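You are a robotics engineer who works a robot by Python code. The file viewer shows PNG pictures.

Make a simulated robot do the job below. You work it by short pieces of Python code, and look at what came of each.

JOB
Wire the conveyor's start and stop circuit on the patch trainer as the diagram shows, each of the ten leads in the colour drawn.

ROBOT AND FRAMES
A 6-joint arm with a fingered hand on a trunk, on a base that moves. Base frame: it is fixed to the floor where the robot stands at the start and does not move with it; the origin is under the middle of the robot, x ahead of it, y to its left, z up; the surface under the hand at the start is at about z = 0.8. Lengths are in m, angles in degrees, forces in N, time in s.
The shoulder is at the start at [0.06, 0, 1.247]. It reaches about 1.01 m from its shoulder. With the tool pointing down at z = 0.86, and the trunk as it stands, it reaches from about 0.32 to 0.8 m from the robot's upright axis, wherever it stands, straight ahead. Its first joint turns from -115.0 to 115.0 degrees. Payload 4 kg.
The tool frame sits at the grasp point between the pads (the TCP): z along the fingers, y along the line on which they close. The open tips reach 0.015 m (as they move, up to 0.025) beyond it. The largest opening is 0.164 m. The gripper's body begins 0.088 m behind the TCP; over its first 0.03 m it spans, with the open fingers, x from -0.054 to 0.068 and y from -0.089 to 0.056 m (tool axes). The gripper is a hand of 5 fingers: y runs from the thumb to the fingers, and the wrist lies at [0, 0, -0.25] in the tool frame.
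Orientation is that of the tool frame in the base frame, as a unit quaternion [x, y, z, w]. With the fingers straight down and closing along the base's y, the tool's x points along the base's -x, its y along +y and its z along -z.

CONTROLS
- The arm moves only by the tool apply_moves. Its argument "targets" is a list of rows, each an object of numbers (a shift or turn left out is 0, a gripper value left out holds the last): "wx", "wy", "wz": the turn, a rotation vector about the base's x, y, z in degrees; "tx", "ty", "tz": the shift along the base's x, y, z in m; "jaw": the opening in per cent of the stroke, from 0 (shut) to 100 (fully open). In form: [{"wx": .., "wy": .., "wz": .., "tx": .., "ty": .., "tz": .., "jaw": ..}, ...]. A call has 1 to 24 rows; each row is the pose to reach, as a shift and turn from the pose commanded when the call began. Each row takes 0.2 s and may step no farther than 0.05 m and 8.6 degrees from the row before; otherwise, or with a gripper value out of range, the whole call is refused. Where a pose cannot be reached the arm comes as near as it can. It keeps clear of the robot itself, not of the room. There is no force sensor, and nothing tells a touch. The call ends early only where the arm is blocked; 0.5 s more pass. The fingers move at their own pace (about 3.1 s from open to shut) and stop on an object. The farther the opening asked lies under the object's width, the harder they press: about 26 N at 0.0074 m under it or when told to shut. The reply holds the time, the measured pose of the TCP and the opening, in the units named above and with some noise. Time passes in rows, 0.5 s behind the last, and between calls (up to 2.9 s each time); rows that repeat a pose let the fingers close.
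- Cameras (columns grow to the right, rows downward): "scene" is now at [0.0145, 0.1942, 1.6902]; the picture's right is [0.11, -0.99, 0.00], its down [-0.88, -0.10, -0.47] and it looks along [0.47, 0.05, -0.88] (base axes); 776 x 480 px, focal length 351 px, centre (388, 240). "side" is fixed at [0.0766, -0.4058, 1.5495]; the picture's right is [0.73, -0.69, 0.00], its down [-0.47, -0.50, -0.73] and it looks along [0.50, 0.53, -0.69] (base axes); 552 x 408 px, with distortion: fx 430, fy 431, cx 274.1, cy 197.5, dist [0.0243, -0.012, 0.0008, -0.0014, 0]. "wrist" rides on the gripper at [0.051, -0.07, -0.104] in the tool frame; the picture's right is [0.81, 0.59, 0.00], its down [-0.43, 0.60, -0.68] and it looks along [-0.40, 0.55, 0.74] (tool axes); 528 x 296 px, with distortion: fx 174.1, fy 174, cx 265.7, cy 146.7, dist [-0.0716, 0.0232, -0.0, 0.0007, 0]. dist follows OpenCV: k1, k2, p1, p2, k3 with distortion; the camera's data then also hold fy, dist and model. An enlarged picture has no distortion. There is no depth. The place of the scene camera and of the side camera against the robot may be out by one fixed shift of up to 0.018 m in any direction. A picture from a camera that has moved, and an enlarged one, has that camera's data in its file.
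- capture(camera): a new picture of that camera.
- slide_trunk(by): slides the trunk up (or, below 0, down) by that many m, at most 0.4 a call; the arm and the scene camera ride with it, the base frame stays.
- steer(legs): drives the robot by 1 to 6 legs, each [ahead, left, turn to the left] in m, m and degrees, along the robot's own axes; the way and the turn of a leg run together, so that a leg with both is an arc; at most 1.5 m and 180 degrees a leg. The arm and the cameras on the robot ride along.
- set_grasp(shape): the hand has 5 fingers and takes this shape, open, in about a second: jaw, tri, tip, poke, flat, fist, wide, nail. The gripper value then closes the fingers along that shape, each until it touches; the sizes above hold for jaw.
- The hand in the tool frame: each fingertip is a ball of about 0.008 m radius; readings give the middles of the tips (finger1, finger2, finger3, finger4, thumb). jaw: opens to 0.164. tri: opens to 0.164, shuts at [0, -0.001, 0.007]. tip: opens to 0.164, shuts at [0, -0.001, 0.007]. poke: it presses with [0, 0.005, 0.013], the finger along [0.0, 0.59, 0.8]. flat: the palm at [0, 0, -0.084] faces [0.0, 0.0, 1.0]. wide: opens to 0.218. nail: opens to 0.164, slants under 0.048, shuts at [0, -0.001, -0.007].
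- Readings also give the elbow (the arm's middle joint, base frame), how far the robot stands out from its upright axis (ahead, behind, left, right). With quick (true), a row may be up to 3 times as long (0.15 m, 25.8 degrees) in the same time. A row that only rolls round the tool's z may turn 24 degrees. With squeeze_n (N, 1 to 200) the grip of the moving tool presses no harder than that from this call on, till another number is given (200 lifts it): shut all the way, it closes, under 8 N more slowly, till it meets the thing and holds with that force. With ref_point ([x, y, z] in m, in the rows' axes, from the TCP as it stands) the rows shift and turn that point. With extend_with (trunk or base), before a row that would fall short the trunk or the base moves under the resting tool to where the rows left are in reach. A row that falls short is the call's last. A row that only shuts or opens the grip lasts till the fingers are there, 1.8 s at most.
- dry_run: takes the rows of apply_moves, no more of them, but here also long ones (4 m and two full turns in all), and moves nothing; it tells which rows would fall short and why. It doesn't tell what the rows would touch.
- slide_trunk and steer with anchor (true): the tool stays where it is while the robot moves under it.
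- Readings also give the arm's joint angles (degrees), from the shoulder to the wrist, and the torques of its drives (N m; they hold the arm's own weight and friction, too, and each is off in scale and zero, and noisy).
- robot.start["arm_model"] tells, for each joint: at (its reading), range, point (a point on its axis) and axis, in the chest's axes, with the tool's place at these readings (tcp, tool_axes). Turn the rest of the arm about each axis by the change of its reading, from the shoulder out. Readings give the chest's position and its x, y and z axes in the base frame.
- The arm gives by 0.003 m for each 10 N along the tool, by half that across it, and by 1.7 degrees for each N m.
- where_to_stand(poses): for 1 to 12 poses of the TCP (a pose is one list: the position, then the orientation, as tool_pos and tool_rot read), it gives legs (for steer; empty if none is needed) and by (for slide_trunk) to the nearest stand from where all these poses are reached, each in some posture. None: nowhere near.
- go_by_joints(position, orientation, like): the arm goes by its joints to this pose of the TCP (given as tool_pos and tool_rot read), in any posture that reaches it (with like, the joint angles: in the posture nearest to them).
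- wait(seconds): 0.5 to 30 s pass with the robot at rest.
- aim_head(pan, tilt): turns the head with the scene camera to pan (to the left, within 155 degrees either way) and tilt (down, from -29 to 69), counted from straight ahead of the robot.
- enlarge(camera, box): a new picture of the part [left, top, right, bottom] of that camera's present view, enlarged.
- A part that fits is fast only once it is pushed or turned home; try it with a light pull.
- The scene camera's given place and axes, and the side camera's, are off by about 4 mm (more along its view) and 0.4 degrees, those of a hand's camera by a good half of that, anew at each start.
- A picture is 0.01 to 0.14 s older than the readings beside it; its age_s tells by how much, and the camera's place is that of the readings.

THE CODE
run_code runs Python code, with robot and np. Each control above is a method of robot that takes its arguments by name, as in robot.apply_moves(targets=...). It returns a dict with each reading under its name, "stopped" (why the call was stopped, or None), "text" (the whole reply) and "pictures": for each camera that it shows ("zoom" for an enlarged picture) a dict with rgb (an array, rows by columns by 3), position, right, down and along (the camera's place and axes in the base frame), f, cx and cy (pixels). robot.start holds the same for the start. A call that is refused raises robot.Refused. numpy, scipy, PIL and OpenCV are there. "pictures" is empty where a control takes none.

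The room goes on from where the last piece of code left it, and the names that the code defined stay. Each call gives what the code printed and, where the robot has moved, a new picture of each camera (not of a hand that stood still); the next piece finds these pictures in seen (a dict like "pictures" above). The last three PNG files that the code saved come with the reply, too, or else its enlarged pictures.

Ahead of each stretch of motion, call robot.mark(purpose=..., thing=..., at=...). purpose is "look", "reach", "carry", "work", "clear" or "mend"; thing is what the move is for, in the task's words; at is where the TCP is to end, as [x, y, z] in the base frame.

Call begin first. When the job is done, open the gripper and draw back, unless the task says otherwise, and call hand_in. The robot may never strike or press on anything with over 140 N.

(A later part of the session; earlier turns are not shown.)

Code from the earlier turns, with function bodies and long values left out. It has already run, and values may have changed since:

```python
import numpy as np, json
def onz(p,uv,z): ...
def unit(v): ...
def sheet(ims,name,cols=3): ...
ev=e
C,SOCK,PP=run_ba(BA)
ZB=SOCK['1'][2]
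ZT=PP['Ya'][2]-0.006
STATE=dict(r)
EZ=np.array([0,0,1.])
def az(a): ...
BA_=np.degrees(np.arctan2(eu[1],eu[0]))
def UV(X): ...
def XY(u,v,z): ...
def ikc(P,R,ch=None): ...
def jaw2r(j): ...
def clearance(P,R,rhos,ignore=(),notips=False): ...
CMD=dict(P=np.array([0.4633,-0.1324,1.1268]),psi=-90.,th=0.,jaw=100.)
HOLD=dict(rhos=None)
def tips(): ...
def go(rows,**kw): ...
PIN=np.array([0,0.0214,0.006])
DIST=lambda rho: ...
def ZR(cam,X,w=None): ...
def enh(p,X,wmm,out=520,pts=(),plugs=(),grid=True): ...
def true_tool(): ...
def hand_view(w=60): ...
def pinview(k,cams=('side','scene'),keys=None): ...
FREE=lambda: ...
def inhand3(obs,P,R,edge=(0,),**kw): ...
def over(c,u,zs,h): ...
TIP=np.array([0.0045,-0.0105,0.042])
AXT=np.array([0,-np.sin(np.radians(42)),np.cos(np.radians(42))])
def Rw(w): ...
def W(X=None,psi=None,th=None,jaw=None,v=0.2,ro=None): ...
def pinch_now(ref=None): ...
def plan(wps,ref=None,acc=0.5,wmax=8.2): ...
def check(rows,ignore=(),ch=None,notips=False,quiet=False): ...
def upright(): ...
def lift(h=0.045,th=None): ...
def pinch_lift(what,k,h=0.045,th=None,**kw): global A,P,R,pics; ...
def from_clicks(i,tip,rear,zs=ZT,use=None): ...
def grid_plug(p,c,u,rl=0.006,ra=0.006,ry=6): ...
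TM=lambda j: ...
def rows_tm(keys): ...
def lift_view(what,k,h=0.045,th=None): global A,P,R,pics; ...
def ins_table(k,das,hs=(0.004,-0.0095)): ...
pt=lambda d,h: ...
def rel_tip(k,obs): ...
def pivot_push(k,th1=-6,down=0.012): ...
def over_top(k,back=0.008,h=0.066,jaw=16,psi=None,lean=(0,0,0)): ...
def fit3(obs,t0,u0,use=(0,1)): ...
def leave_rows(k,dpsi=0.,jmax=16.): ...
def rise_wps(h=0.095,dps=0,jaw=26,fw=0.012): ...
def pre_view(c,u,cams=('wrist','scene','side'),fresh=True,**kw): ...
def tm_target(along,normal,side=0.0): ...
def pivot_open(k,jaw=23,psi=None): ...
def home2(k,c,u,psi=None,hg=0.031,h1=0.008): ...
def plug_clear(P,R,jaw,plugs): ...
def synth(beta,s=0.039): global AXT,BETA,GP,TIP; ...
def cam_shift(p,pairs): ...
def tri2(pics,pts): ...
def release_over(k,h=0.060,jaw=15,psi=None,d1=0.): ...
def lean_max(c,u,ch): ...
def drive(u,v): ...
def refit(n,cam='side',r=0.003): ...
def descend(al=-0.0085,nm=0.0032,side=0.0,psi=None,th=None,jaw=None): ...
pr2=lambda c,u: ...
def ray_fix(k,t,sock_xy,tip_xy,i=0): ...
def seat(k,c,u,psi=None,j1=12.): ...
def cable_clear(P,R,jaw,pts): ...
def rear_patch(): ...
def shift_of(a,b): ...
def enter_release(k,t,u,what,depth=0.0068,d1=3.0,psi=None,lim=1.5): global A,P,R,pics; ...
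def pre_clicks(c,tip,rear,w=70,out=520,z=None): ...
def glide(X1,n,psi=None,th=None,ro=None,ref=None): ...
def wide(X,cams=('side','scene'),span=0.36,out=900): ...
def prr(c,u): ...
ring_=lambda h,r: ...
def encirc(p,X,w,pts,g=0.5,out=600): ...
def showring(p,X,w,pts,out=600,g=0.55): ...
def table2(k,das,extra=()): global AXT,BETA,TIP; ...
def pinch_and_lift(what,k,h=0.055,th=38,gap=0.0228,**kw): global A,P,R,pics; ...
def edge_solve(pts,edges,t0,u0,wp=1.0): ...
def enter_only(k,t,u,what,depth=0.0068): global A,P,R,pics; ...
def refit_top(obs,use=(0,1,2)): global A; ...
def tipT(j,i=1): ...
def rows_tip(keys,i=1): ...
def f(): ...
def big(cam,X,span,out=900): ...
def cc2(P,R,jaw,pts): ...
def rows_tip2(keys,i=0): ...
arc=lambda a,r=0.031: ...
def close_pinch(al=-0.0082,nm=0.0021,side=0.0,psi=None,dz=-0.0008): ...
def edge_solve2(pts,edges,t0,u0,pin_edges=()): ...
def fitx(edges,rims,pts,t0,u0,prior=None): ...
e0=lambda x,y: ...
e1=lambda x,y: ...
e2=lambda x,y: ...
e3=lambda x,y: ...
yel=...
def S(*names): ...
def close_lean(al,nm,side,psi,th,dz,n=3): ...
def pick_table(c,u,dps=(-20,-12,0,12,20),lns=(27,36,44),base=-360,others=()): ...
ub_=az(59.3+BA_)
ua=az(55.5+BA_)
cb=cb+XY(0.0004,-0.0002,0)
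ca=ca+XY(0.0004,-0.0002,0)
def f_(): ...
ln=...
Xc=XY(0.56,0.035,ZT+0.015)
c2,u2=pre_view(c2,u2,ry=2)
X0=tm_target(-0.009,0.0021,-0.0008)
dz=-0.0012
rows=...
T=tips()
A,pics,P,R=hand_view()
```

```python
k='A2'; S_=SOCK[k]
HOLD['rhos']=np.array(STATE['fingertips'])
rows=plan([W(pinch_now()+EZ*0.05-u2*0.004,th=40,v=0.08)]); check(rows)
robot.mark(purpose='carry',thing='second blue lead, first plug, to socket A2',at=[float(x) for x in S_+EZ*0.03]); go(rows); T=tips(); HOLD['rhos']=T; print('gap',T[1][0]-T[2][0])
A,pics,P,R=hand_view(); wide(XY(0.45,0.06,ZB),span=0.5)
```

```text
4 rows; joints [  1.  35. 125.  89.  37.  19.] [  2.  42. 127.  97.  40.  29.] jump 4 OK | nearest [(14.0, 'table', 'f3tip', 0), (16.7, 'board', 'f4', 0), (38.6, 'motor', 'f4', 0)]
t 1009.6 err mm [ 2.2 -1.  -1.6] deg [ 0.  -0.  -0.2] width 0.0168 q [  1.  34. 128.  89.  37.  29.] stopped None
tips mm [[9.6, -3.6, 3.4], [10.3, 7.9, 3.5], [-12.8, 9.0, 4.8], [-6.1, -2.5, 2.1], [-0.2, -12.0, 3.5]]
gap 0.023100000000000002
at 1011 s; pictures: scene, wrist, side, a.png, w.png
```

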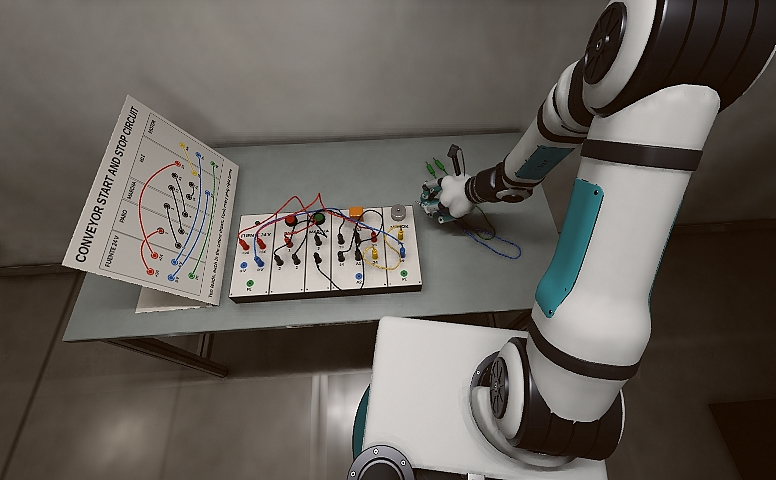

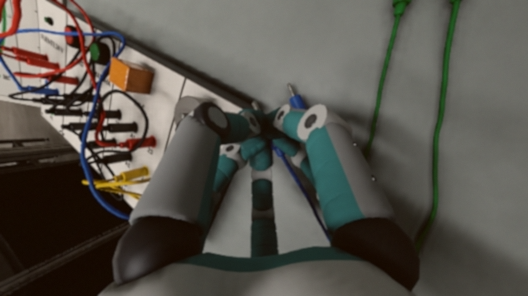

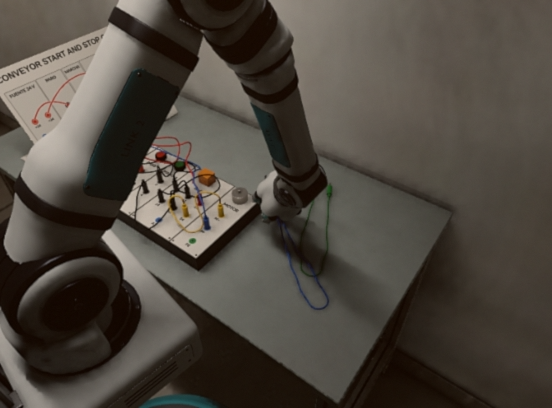

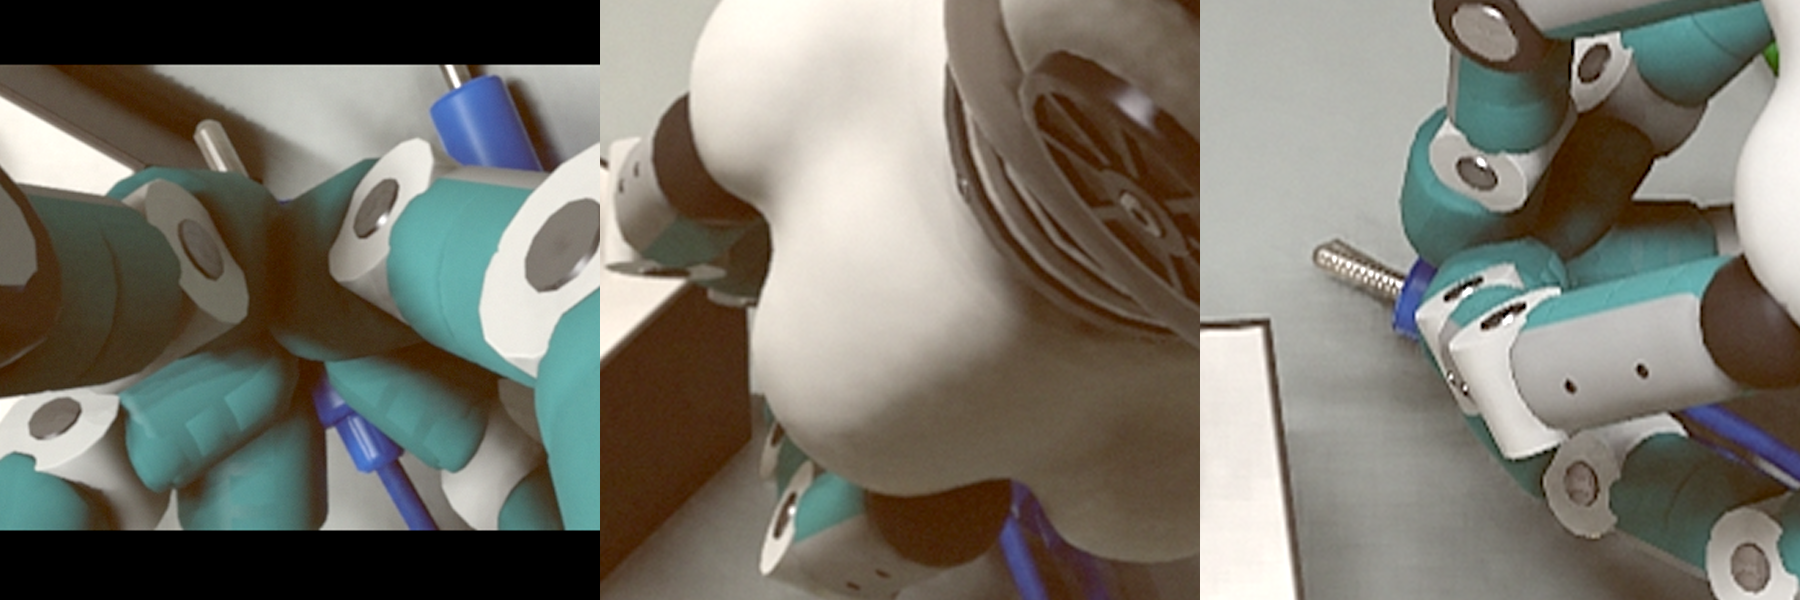

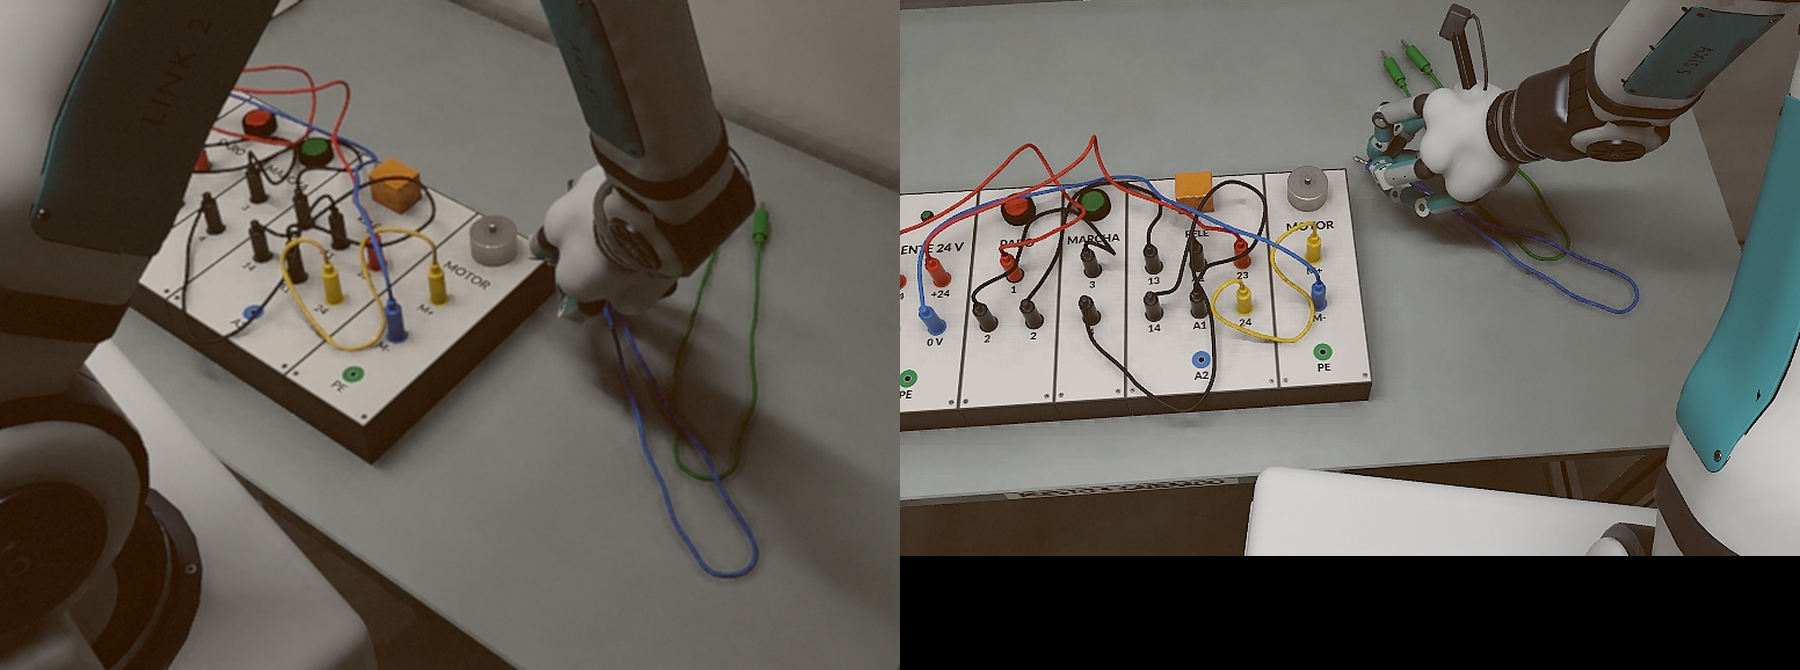

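```python
t,u=inhand3([(0,(205,124),0),(0,(380,463),0.053)],P,R,edge=(),beta=(48,3),sp=(0.040,0.002),ax=(0,0.1)); RE=TIP-AXT*0.053
print(np.round(UV(t)-[0,0,ZB],4),np.round(UV(u),3))
ins_table('A2',[-85,-80,-75,-70,-60,-50,-40],hs=(0.004,-0.007))
```

```text
tip [ -2.2 -16.4  36.5] axis [-0.033 -0.717  0.696] beta 45.9 pinch from tip 40.4 off axis 6.0 thumb behind tip 26.2 [-0.02 -0.03  0.02  0.03  0.01  0.13 -0.07  0.04 -0.14]
[0.5775 0.0428 0.0052] [ 0.528  0.846 -0.073]
-85 [(-0.9, 'plug 2R', 'cam'), (0.8, 'plug 14', 'f1'), (7.5, 'board', 'f5')] 8.2 [[106, -29, 71, 163], [117, -26, 56, 157], [126, -18, 41, 145], [134, 0, 29, 121]]
-80 [(5.4, 'plug 2R', 'cam'), (5.6, 'plug 14', 'f1'), (7.5, 'board', 'f5')] 10.7 [[108, -32, 69, 162], [118, -28, 54, 155], [127, -20, 40, 142], [134, 0, 29, 116]]
-75 [(7.5, 'board', 'f5'), (10.6, 'plug 14', 'f1'), (15.6, 'plug 2R', 'cam')] 12.6 [[110, -35, 67, 161], [120, -31, 52, 154], [128, -21, 39, 139], [133, 0, 29, 111]]
-70 [(7.5, 'board', 'f5'), (15.6, 'plug 14', 'f1'), (21.9, 'plug 4', 'f1')] 12.6 [[113, -38, 65, 161], [122, -33, 51, 152], [129, -23, 38, 136], [133, 0, 29, 106]]
-60 [(8.9, 'board', 'f5'), (23.9, 'plug 14', 'f1'), (27.1, 'plug 4', 'f1')] 8.7 [[118, -44, 61, 160], [125, -39, 47, 149], [130, -26, 35, 129], [133, 0, 29, 96]]
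-50 [(10.2, 'board', 'f5tip'), (29.9, 'plug A1b', 'f2tip'), (32.2, 'plug 14', 'f1')] 4.4 [[123, -52, 57, 161], [129, -45, 43, 147], [132, -29, 32, 123], [132, 0, 29, 86]]
-40 [(10.2, 'board', 'f5tip'), (32.2, 'plug A1b', 'f2tip'), (37.0, 'plug 14', 'f2')] 2.0 [[129, -60, 53, 162], [133, -53, 39, 146], [134, -32, 29, 116], [132, 0, 30, 76]]
at 1011 s; pictures: none, as the robot has not moved
```

```python
t0=pinch_now(TIP); psA=BA_+180-65-360
wps=[W(XY(0.53,0.035,ZB+0.05),psi=-283,th=24,v=0.15),W(XY(0.42,0.06,ZB+0.065),psi=-260,th=-8,v=0.15),W(XY(0.378,0.16,ZB+0.055),psi=-240,th=-38,v=0.12),W(S_+EZ*0.012,psi=psA,th=-46,ro=-1.0,v=0.08)]
rows=plan(wps,ref=TIP,wmax=7); ok=check(rows)
for w in rows:
    R_=Rw(w); q=ikc(w['P'],R_); print(np.round((UV(w['P']+R_@TIP)-[0,0,ZB])*1e3),np.round((UV(w['P']+R_@RE)-[0,0,ZB])*1e3),round(w['psi']),round(w['th']),cc2(w['P'],R_,10,yel),np.round(q[3:]).astype(int))
```

```text
18 rows; joints [-73.   9. 115. -40.  32.  37.] [  1.  39. 136.  79.  64. 158.] jump 16 OK | nearest [(26.2, 'plug 14', 'f1', 17), (26.3, 'board', 'f5', 17), (31.5, 'plug A1b', 'f2tip', 17)]
[565.  41.  17.] [540.  -4.  24.] -291 36 (61.4, 'f4') [128  79  34  37]
[549.  37.  37.] [527.  -9.  49.] -287 30 (68.3, 'f4') [129  63  33  52]
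[532.  35.  50.] [513. -11.  67.] -283 24 (72.1, 'f4') [129  48  32  65]
[512.  36.  54.] [498. -10.  77.] -279 19 (68.2, 'f4') [130  36  32  75]
[491.  39.  58.] [480.  -6.  85.] -275 13 (61.4, 'f5tip') [131  24  33  85]
[469.  43.  61.] [462.   1.  93.] -271 8 (54.2, 'f5tip') [133  13  33  95]
[448.  48.  63.] [445.   9.  99.] -267 2 (52.1, 'f5') [134   3  35 104]
[430.  55.  65.] [430.  19. 104.] -263 -4 (51.2, 'f5') [135  -6  37 113]
[417.  62.  65.] [419.  30. 108.] -259 -9 (51.2, 'f5') [136 -14  39 122]
[407.  75.  64.] [411.  48. 110.] -255 -15 (44.4, 'f1') [135 -21  43 130]
[397.  93.  63.] [402.  71. 111.] -251 -21 (36.7, 'f1') [133 -26  47 137]
[389. 113.  62.] [394.  97. 112.] -248 -27 (35.0, 'f1tip') [131 -30  51 143]
[382. 136.  59.] [387. 124. 111.] -244 -32 (35.8, 'f1') [128 -32  56 148]
[378. 158.  55.] [382. 152. 108.] -240 -38 (27.2, 'f1tip') [124 -35  60 151]
[378. 172.  47.] [382. 168. 100.] -238 -41 (22.7, 'f1tip') [121 -36  62 153]
[379. 181.  35.] [381. 179.  88.] -237 -43 (21.0, 'f2tip') [119 -38  63 155]
[380. 190.  21.] [381. 189.  74.] -236 -45 (17.4, 'f2tip') [117 -39  64 157]
[380. 196.  12.] [381. 197.  65.] -235 -46 (21.5, 'f2tip') [115 -40  64 158]
at 1011 s; pictures: none, as the robot has not moved
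```

```python
go(rows); tips()
A,pics,P,R,t,u=pinview(k,keys=FREE(),cams=('side','scene')); wide(XY(0.45,0.08,ZB),span=0.55)
```

```text
t 1017.7 err mm [ 2.4 -1.6 -1. ] deg [-0.2  0.2 -0.3] width 0.0078 q [-73.  38. 116. -40.  64. 158.] stopped None
tips mm [[12.1, -3.5, 6.0], [6.7, 10.2, 6.8], [-8.1, 11.4, 5.5], [-11.0, -2.3, 7.2], [-0.8, -13.1, 7.2]]
wrist A2(-0.3,-3.3|8.2,48)
 -> [ 0.27 -1.26 -0.34 -0.15 -0.03 -0.02] rms 0.05
true-cmd [1.1 0.1 0.4] tip-socket [ 0.9  -0.02 12.39] axis [-0.0145 -0.0116 -0.9998]
at 1018 s; pictures: scene, wrist, side, a.png, w.png
```

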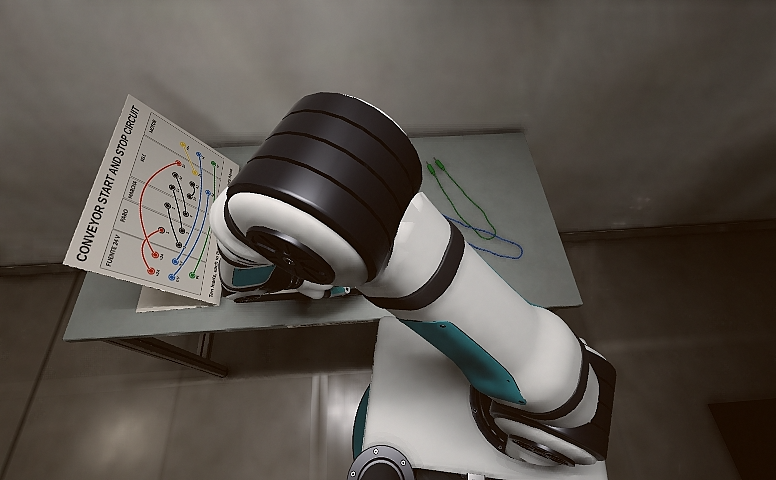

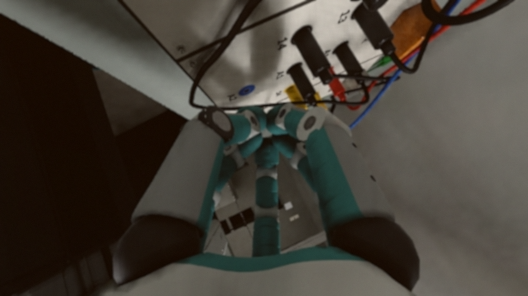

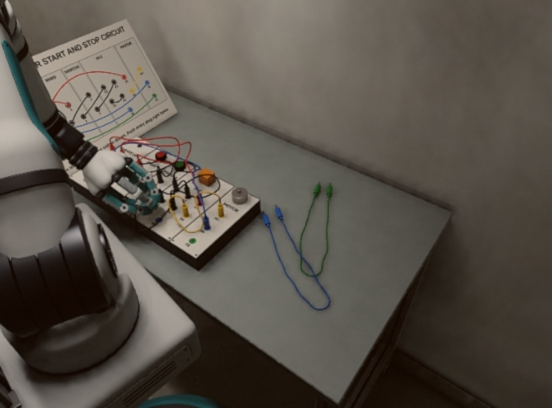

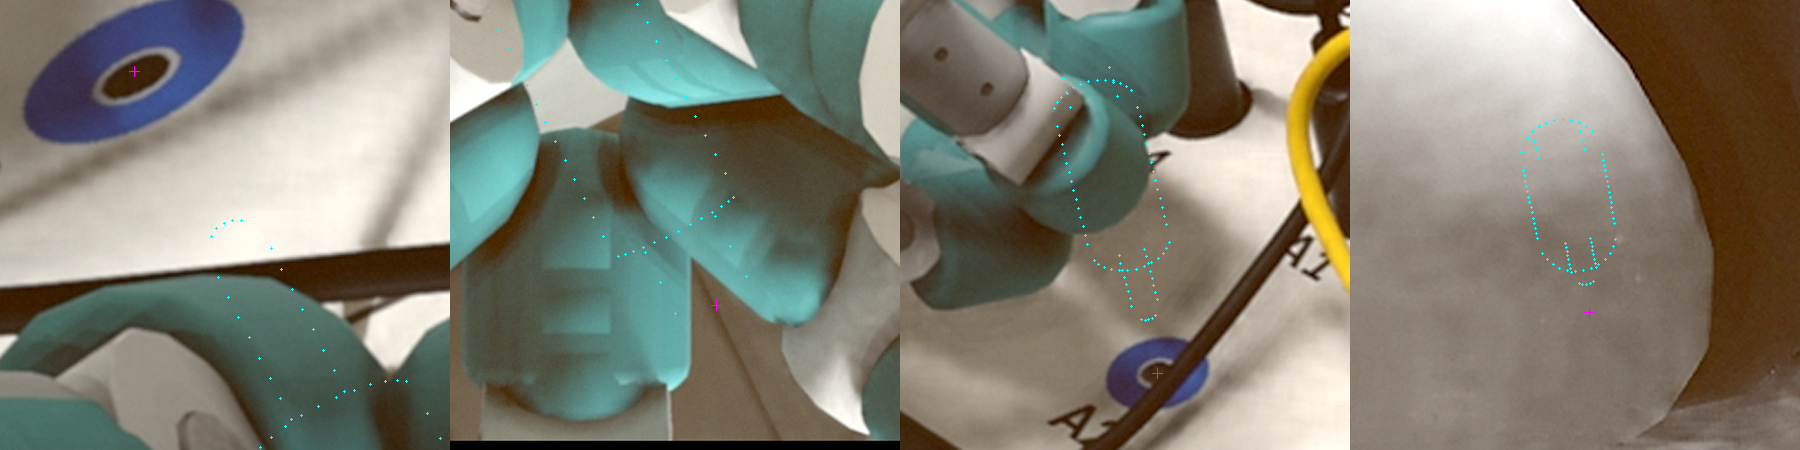

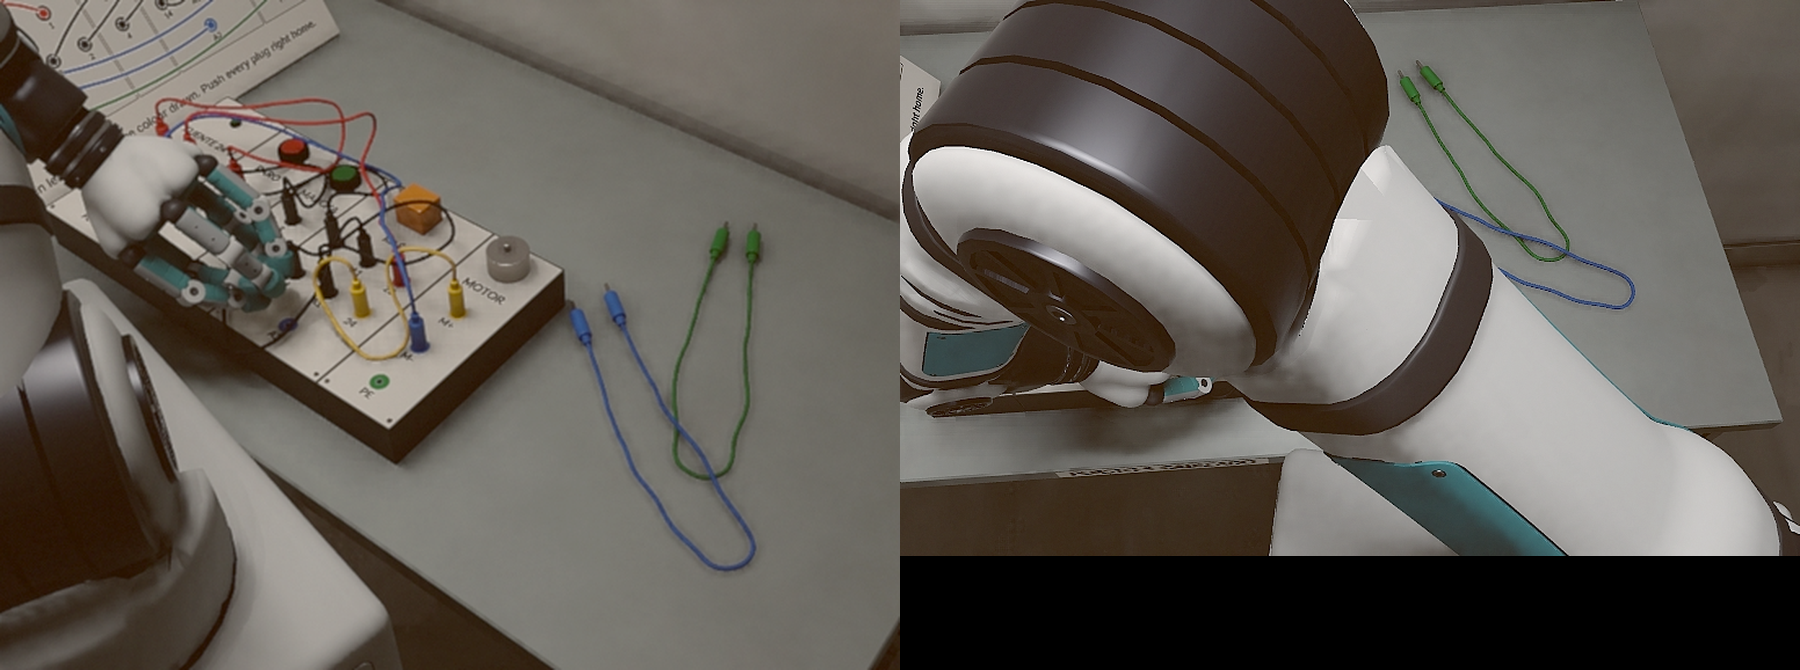

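```python
HOLD['rhos']=None
Xc=XY(0.5675,0.015,ZT+0.01); p_=ZR('side',Xc); B=enh(p_,Xc,120,out=900,pts=[XY(0.5675,0.0505,ZT)]); B[0].save('a.png')
```

```text
at 1018 s; pictures: a.png
```

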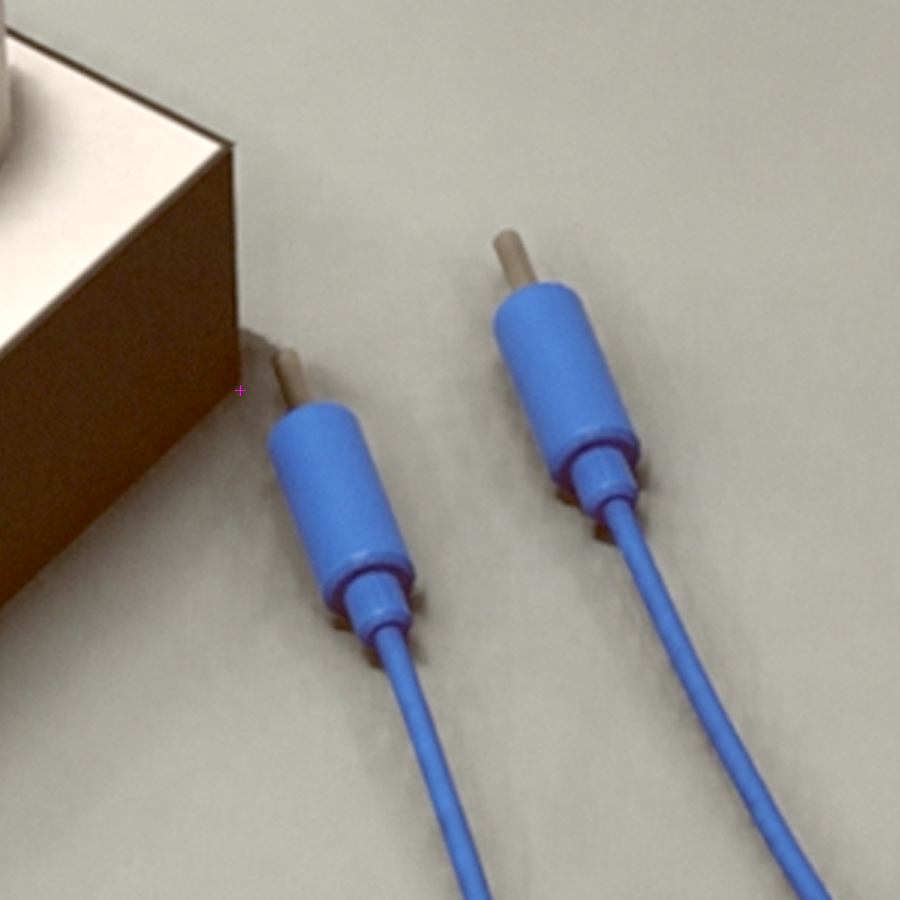

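```python
def from2(p,f,tip,rear,zs=ZT):
    a=onz(p,f(tip),zs+0.006); b=onz(p,f(rear),zs+0.006); u=unit((a-b)*[1,1,0]); c=(a-u*0.0305+b+u*0.0225)/2; print(np.round(UV(c),4),round(np.degrees(np.arctan2(u[1],u[0]))-BA_,1),'len',round(np.linalg.norm(a-b)*1e3,1)); return c,u
cb,ub_=from2(p_,B[1],(287,357),(385,628)); ca,ua=from2(p_,B[1],(507,238),(613,502))
print('B1b'); pick_table(cb,ub_,dps=(-8,0,8),lns=(30,37,44),others=[(ca,ua)])
print('B1a'); pick_table(ca,ua,dps=(-8,0,8),lns=(30,37,44),others=[(cb,ub_)])
print([round(np.degrees(DIST(jaw2r(j))),1) for j in (23,18,12,8,5)]); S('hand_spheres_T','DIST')
```

```text
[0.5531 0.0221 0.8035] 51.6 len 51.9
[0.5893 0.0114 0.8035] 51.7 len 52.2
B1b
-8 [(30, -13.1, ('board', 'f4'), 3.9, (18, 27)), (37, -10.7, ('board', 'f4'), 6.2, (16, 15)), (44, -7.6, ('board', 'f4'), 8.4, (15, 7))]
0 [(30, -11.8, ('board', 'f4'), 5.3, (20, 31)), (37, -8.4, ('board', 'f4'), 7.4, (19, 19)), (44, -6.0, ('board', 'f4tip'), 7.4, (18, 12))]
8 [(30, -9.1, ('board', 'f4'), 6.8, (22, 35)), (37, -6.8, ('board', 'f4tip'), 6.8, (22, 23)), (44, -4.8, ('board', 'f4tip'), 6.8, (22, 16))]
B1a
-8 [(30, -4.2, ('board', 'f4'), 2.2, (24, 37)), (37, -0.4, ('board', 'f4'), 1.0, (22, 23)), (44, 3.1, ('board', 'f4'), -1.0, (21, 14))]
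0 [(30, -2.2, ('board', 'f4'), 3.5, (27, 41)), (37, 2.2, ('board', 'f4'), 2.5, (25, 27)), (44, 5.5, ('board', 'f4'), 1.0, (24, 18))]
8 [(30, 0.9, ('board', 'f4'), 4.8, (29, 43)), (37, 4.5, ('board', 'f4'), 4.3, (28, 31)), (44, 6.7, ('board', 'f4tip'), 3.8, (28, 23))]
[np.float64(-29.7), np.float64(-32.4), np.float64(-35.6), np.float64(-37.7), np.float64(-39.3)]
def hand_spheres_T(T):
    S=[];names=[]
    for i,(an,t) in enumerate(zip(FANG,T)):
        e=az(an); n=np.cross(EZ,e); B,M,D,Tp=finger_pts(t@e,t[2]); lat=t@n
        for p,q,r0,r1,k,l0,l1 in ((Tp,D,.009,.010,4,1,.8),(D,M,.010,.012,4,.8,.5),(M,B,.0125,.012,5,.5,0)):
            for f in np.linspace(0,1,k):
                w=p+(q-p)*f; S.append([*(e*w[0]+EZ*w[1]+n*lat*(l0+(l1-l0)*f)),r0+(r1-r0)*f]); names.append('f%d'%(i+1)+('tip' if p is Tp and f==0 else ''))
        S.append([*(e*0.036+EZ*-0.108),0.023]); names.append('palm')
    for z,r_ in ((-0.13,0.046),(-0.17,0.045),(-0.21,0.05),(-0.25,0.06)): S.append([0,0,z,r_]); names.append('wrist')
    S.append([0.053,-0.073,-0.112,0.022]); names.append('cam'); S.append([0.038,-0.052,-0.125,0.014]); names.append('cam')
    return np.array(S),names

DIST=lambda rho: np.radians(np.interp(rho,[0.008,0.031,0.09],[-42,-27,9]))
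at 1018 s; pictures: none, as the robot has not moved
```

```python
c,u=cb,ub_; Lb_=np.cross(EZ,u); ps=51.6+BA_+4-360
Xp=pinch_now(); print(np.round(UV(Xp)-[0,0,ZB],3))
wps=[W(Xp+EZ*0.04-ev*0.015,psi=-238,th=-40,jaw=10,ro=0,v=0.15),W(XY(0.43,0.04,ZB+0.10),psi=-260,th=-6,jaw=22,v=0.2),W(XY(0.51,0.0,ZB+0.055),psi=-283,th=28,v=0.2),W(over(c,u,ZT,0.028)-u*0.012-Lb_*0.001,psi=ps,th=44,v=0.1)]
rows=plan(wps); print(check(rows))
for w in rows[::2]+rows[-1:]:
    q=ikc(w['P'],Rw(w)); print(np.round((UV(w['P']+Rw(w)@PIN)-[0,0,ZB])*1e3),round(w['psi']),round(w['th']),round(w['jaw']),np.round(q[3:]).astype(int),clearance(w['P'],Rw(w),[jaw2r(w['jaw'])]*5)[0],cc2(w['P'],Rw(w),w['jaw'],yel))
```

```text
[0.383 0.193 0.06 ]
17 rows; joints [-72.  10. 117. -38.  33.  19.] [  3.  38. 134.  97.  64. 156.] jump 14 OK | nearest [(6.5, 'board', 'f4tip', 16), (24.8, 'table', 'f2tip', 16), (26.9, 'motor', 'f4tip', 16)]
True
[383. 189.  75.] -236 -44 7 [117 -38  64 156] (np.float64(33.2), 'plug 14', 'f1') (23.7, 'f2tip')
[386. 155. 100.] -242 -34 13 [123 -32  58 149] (np.float64(47.5), 'plug A1b', 'f1tip') (24.9, 'f1tip')
[404.  94. 100.] -250 -21 19 [131 -25  47 139] (np.float64(48.4), 'plug 24', 'f5tip') (20.0, 'f1tip')
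[426.  45. 100.] -258 -8 22 [134 -12  39 121] (np.float64(46.9), 'plug M-', 'f5tip') (32.3, 'f1tip')
[452.  22.  94.] -267 5 22 [133   8  35 100] (np.float64(56.0), 'plug M+', 'f5tip') (35.5, 'f5tip')
[484.   6.  76.] -276 17 22 [131  33  33  77] (np.float64(58.8), 'plug M+', 'f4tip') (49.3, 'f5tip')
[514.   0.  50.] -284 30 22 [130  61  33  52] (np.float64(49.4), 'motor', 'f5tip') (56.8, 'f4')
[530.   3.  17.] -290 38 22 [130  83  36  32] (np.float64(28.4), 'board', 'f4tip') (49.4, 'f4')
[542.   6. -11.] -294 44 22 [129  97  41  19] (np.float64(6.5), 'board', 'f4tip') (46.6, 'f4')
[542.   6. -11.] -294 44 22 [129  97  41  19] (np.float64(6.5), 'board', 'f4tip') (46.6, 'f4')
at 1018 s; pictures: none, as the robot has not moved
```

```python
robot.mark(purpose='mend',thing='blue plug that slipped from the pinch: draw it from the wall and grip it anew',at=[float(x) for x in rows[-1]['P']]); go(rows); tips()
c2,u2=pre_view(c,u,ry=2,cams=('wrist','scene'))
```

```text
t 1022.1 err mm [ 1.8 -1.1  0.4] deg [-0.2  0.3  0.2] width 0.0364 q [  3.  37. 129.  96.  40.  20.] stopped None
tips mm [[24.1, -7.5, 6.4], [14.6, 20.7, 6.1], [-15.1, 20.3, 5.5], [-24.6, -8.9, 5.1], [0.2, -25.9, 6.4]]
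true-cmd [ 0.  -0.1  1.1] plug moved [-2.9  1.9  0. ] -1.0 score 4.33 | tips along/left/normal [[-18.0, -19.5, 29.3], [-20.9, 10.1, 30.1]] heights [35.3 36.1]
at 1022 s; pictures: scene, wrist, side, a.png
```

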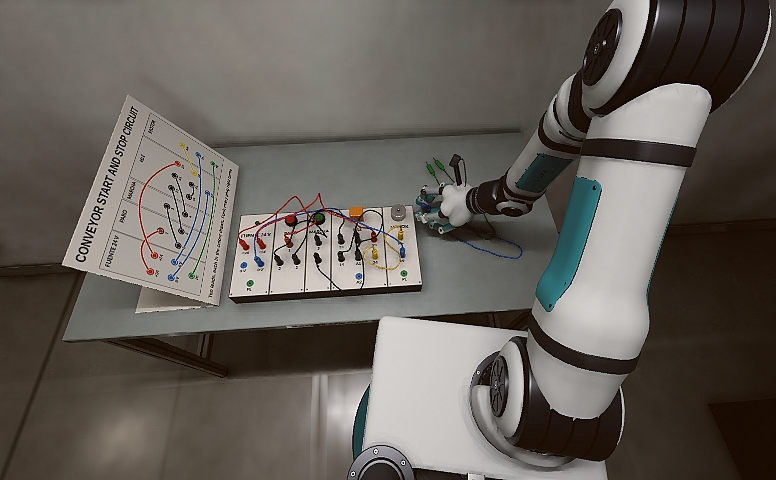

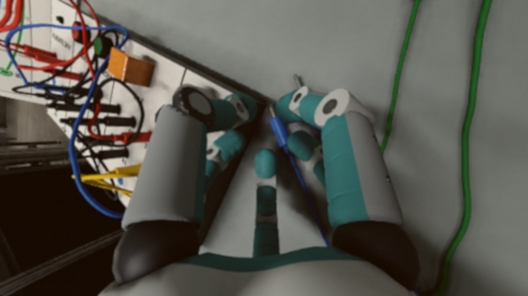

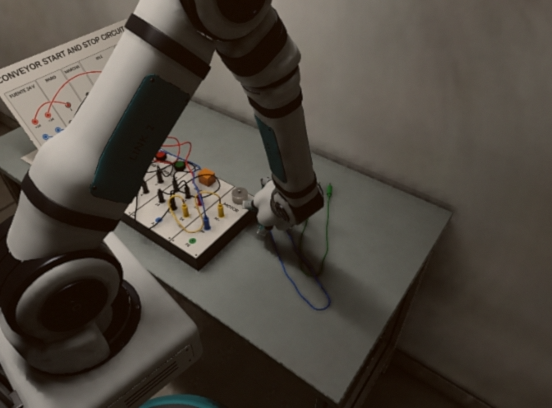

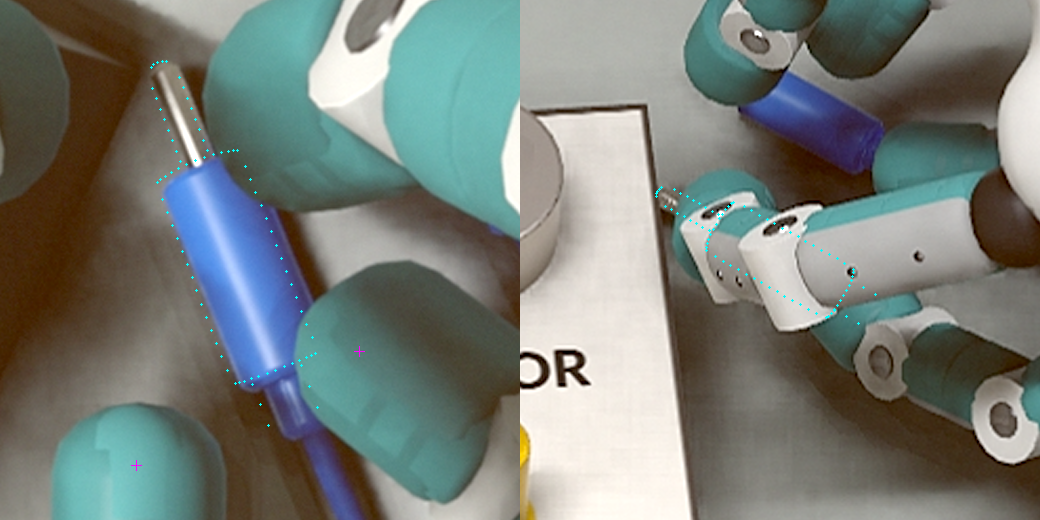

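```python
X0=tm_target(-0.0195,0.0048,-0.0022)
rows=rows_tm([(X0+EZ*0.012-np.cross(EZ,u2)*0.001,None,None,None,2),(X0,None,None,None,2)]); print(check(rows))
go(rows); tips(); c2,u2=pre_view(c2,u2,ry=2,cams=('wrist','scene'))
```

```text
4 rows; joints [  3.  39. 128.  98.  41.  15.] [  3.  42. 129. 100.  41.  18.] jump 3 OK | nearest [(-0.1, 'table', 'f2tip', 3), (2.1, 'board', 'f4tip', 3), (25.7, 'motor', 'f4tip', 3)]
True
t 1023.3 err mm [ 1.3 -1.7 -0.3] deg [-0.3  0.2  0.3] width 0.0364 q [  3.  41. 128.  99.  41.  16.] stopped None
tips mm [[24.1, -7.5, 6.4], [14.6, 20.7, 6.1], [-15.1, 20.3, 5.5], [-24.6, -8.9, 5.1], [0.2, -25.9, 6.4]]
true-cmd [ 0.3 -1.5  0.7] plug moved [ 0.5 -0.7  0. ] 0.5 score 4.83 | tips along/left/normal [[-19.0, -17.0, 4.1], [-21.6, 12.6, 4.9]] heights [10.1 10.9]
at 1023 s; pictures: scene, wrist, side, a.png
```

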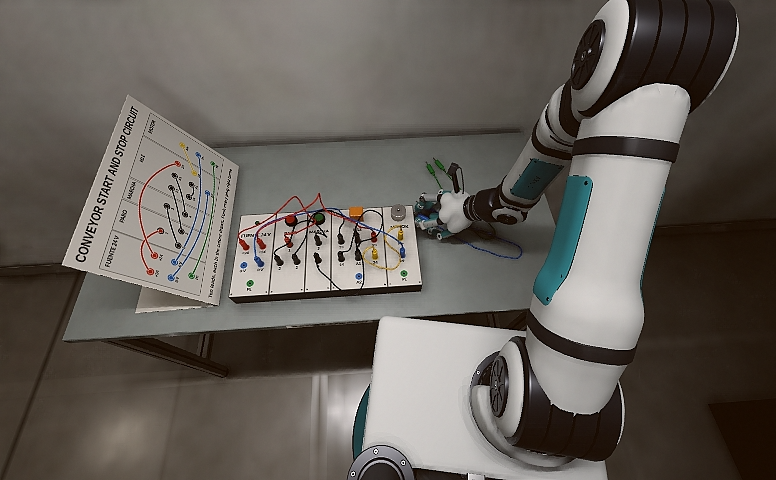

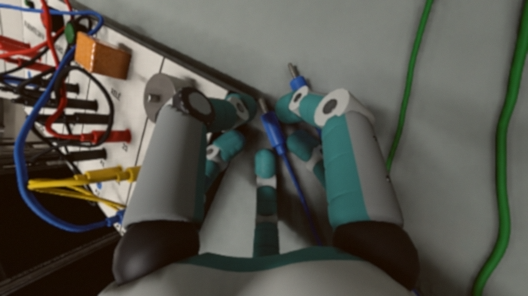

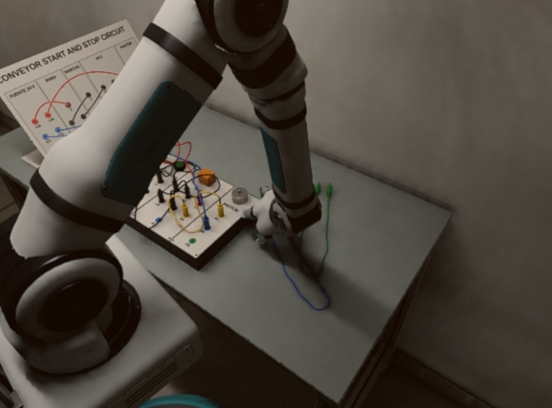

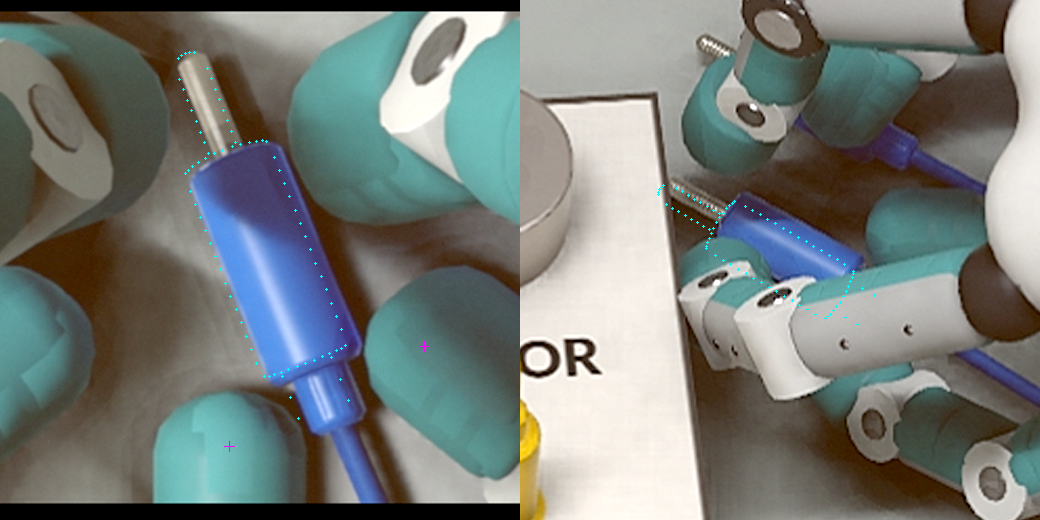

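```python
X0=tm_target(-0.0192,0.0036,-0.0012)
rows=rows_tm([(X0,None,None,16,1),(X0,None,None,10,1),(X0,None,None,3,1),(X0,None,None,3,1)])
print(check(rows)); go(rows,squeeze_n=10); T=tips(); g_=T[1][0]-T[2][0]; print('gap',g_)
if g_>0.016:
    X1=X0-u2*0.022-np.cross(EZ,u2)*0.002+EZ*0.001
    rows=rows_tm([(X0-u2*0.004+EZ*0.001,None,None,3,1),(X1,None,None,3,3)]); go(rows); tips()
A,pics,P,R=hand_view()
```

```text
4 rows; joints [  3.  42. 128. 101.  41.  12.] [  4.  43. 128. 101.  42.  14.] jump 2 OK | nearest [(-1.0, 'table', 'f2tip', 0), (6.5, 'board', 'f4tip', 0), (29.9, 'motor', 'f4tip', 0)]
True
t 1024.6 err mm [ 3.4 -1.  -0. ] deg [-0.4  0.2  0.2] width 0.0116 q [  4.  42. 128. 100.  41.  14.] stopped None
tips mm [[10.6, -3.4, 4.9], [10.2, 10.1, 4.6], [-7.9, 9.6, 6.4], [-10.9, -3.9, 5.9], [-0.5, -10.9, 5.9]]
gap 0.0181
t 1025.8 err mm [ 1.6 -2.6 -2. ] deg [-0.3  0.3  0.1] width 0.0107 q [  7.  42. 129.  97.  42.  13.] stopped None
tips mm [[9.1, -3.0, 4.9], [10.2, 10.1, 4.6], [-7.7, 8.1, 5.8], [-10.1, -4.1, 5.2], [0.0, -10.1, 5.8]]
at 1026 s; pictures: scene, wrist, side, a.png
```

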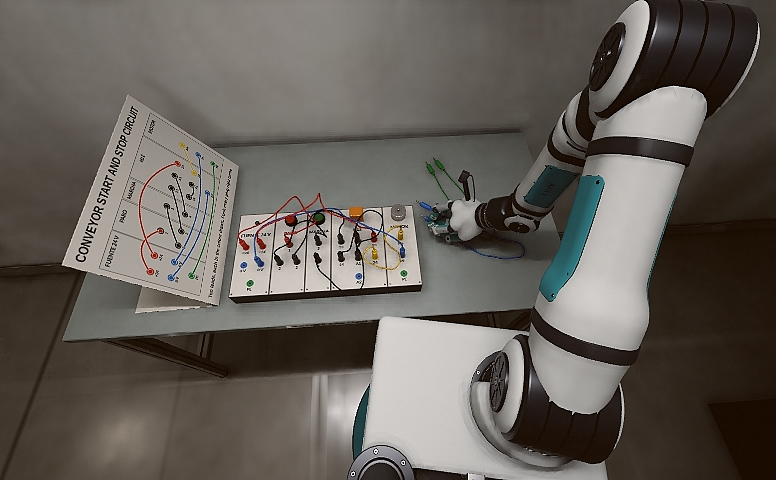

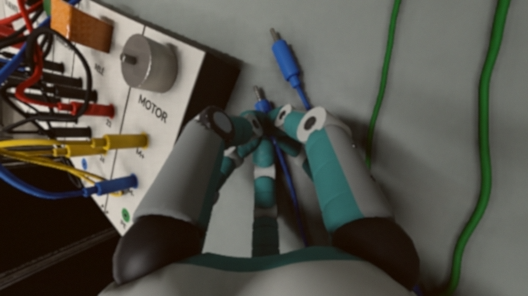

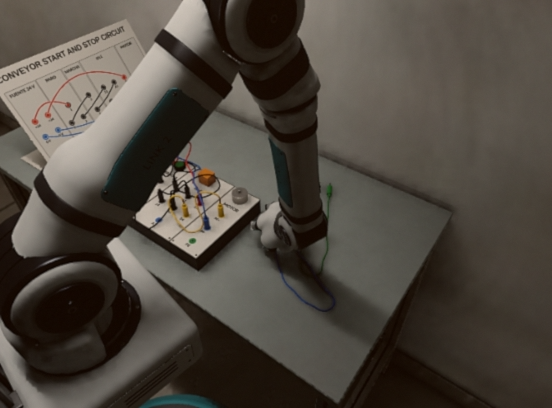

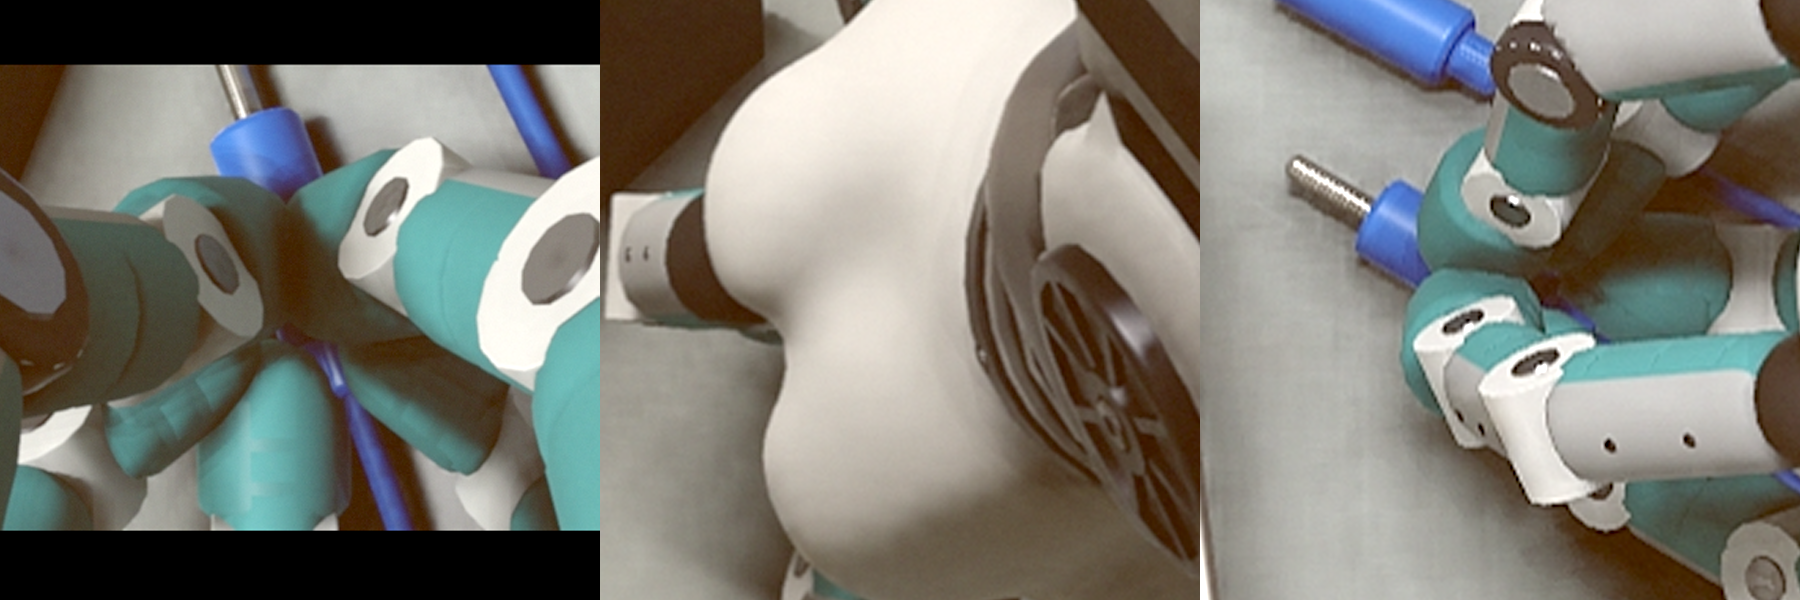

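```python
X0=pinch_now(TM(CMD['jaw']))
cE=c2-u2*0.022-np.cross(EZ,u2)*0.003
rows=rows_tm([(X0,None,None,13,1),(X0+EZ*0.0005,CMD['psi']-2,41,22,2),(X0+u2*0.009+EZ*0.0005,CMD['psi']-4,37,22,2)]); print(check(rows))
go(rows); tips(); c2,u2=pre_view(cE,u2,ry=4,cams=('wrist','scene'))
```

```text
5 rows; joints [  0.  38. 129.  98.  33.  12.] [  6.  42. 130. 102.  42.  20.] jump 3 OK | nearest [(0.0, 'table', 'f2tip', 0), (8.5, 'board', 'f4', 4), (33.8, 'motor', 'f4tip', 4)]
True
t 1027.5 err mm [ 1.8 -0.8 -1.6] deg [-0.1 -0.1 -0.1] width 0.0366 q [  0.  38. 130. 101.  33.  20.] stopped None
tips mm [[26.2, -8.5, 7.3], [14.8, 20.9, 7.0], [-15.8, 21.3, 6.9], [-23.6, -8.2, 6.8], [-0.1, -25.4, 5.7]]
true-cmd [ 0.9 -0.3  0.6] plug moved [2.7 6.5 0. ] -2.0 score 4.42 | tips along/left/normal [[-14.5, -16.4, 3.7], [-16.2, 14.1, 3.5]] heights [9.7 9.5]
at 1027 s; pictures: scene, wrist, side, a.png
```

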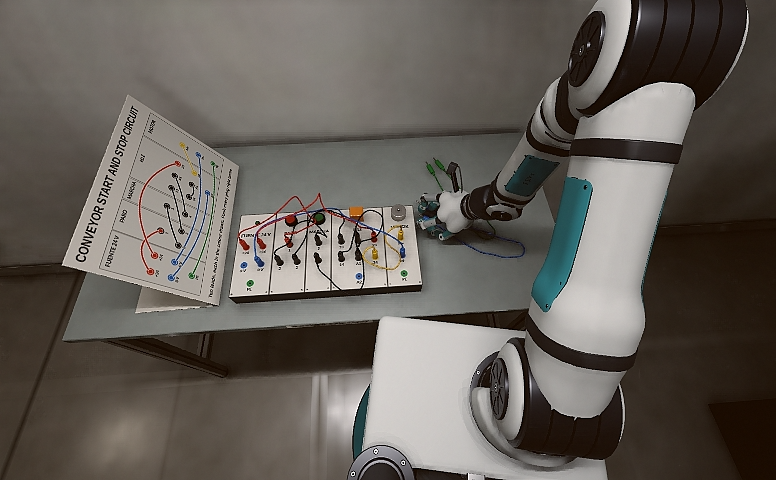

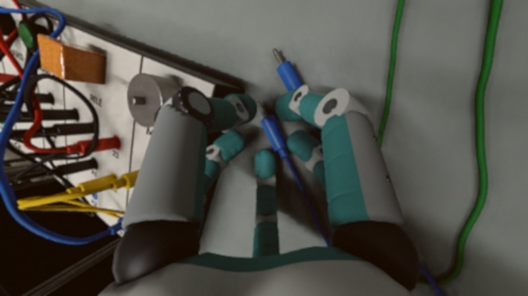

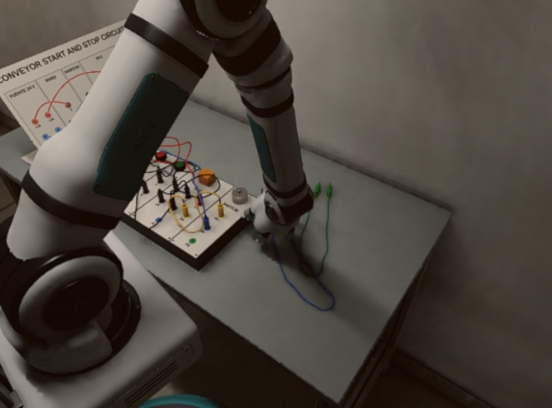

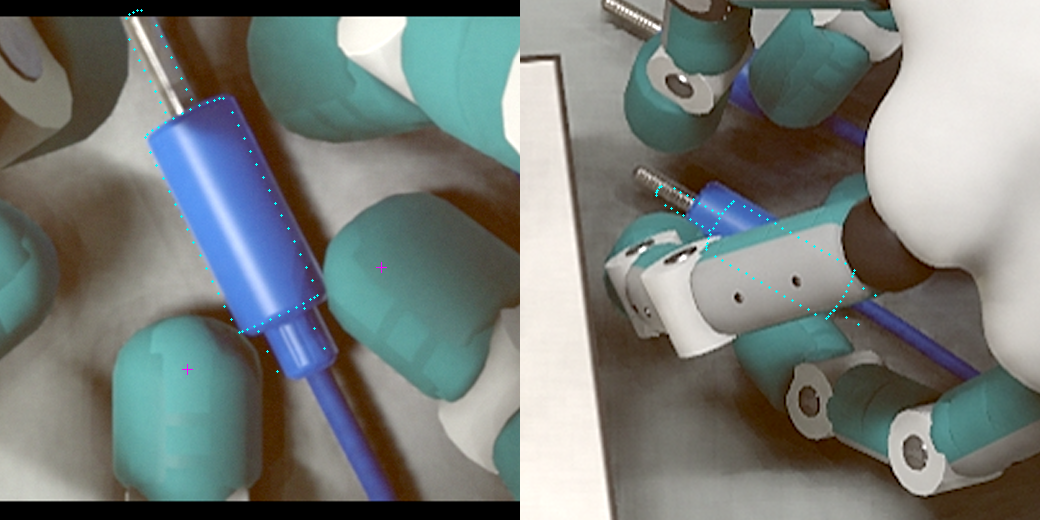

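```python
X0=tm_target(-0.0088,0.0022,-0.0006); dz=-0.0008
rows=rows_tm([(X0+EZ*0.0012,CMD['psi']-1.5,None,21.5,2),(X0,None,None,17,1),(X0,None,None,12,2),(X0+EZ*dz*0.5,None,None,12,1),(X0+EZ*dz,None,None,5,1),(X0+EZ*dz,None,None,5,1)])
print(check(rows)); go(rows,squeeze_n=10); T=tips(); print('gap',T[1][0]-T[2][0]); A,pics,P,R=hand_view()
```

```text
8 rows; joints [ -1.  38. 130. 103.  32.  17.] [  0.  40. 130. 105.  33.  19.] jump 2 OK | nearest [(-1.7, 'table', 'f2tip', 6), (3.3, 'board', 'f4', 1), (28.1, 'motor', 'f4tip', 1)]
True
t 1029.6 err mm [ 0.4 -0.9 -1. ] deg [-0.2  0.2 -0.1] width 0.025 q [  0.  39. 130. 105.  33.  18.] stopped None
tips mm [[7.4, -3.7, -0.3], [11.3, 9.9, 3.3], [-12.4, 8.8, 2.1], [-8.2, -3.0, 1.4], [0.9, -13.6, 1.7]]
gap 0.0237
at 1030 s; pictures: scene, wrist, side, a.png
```

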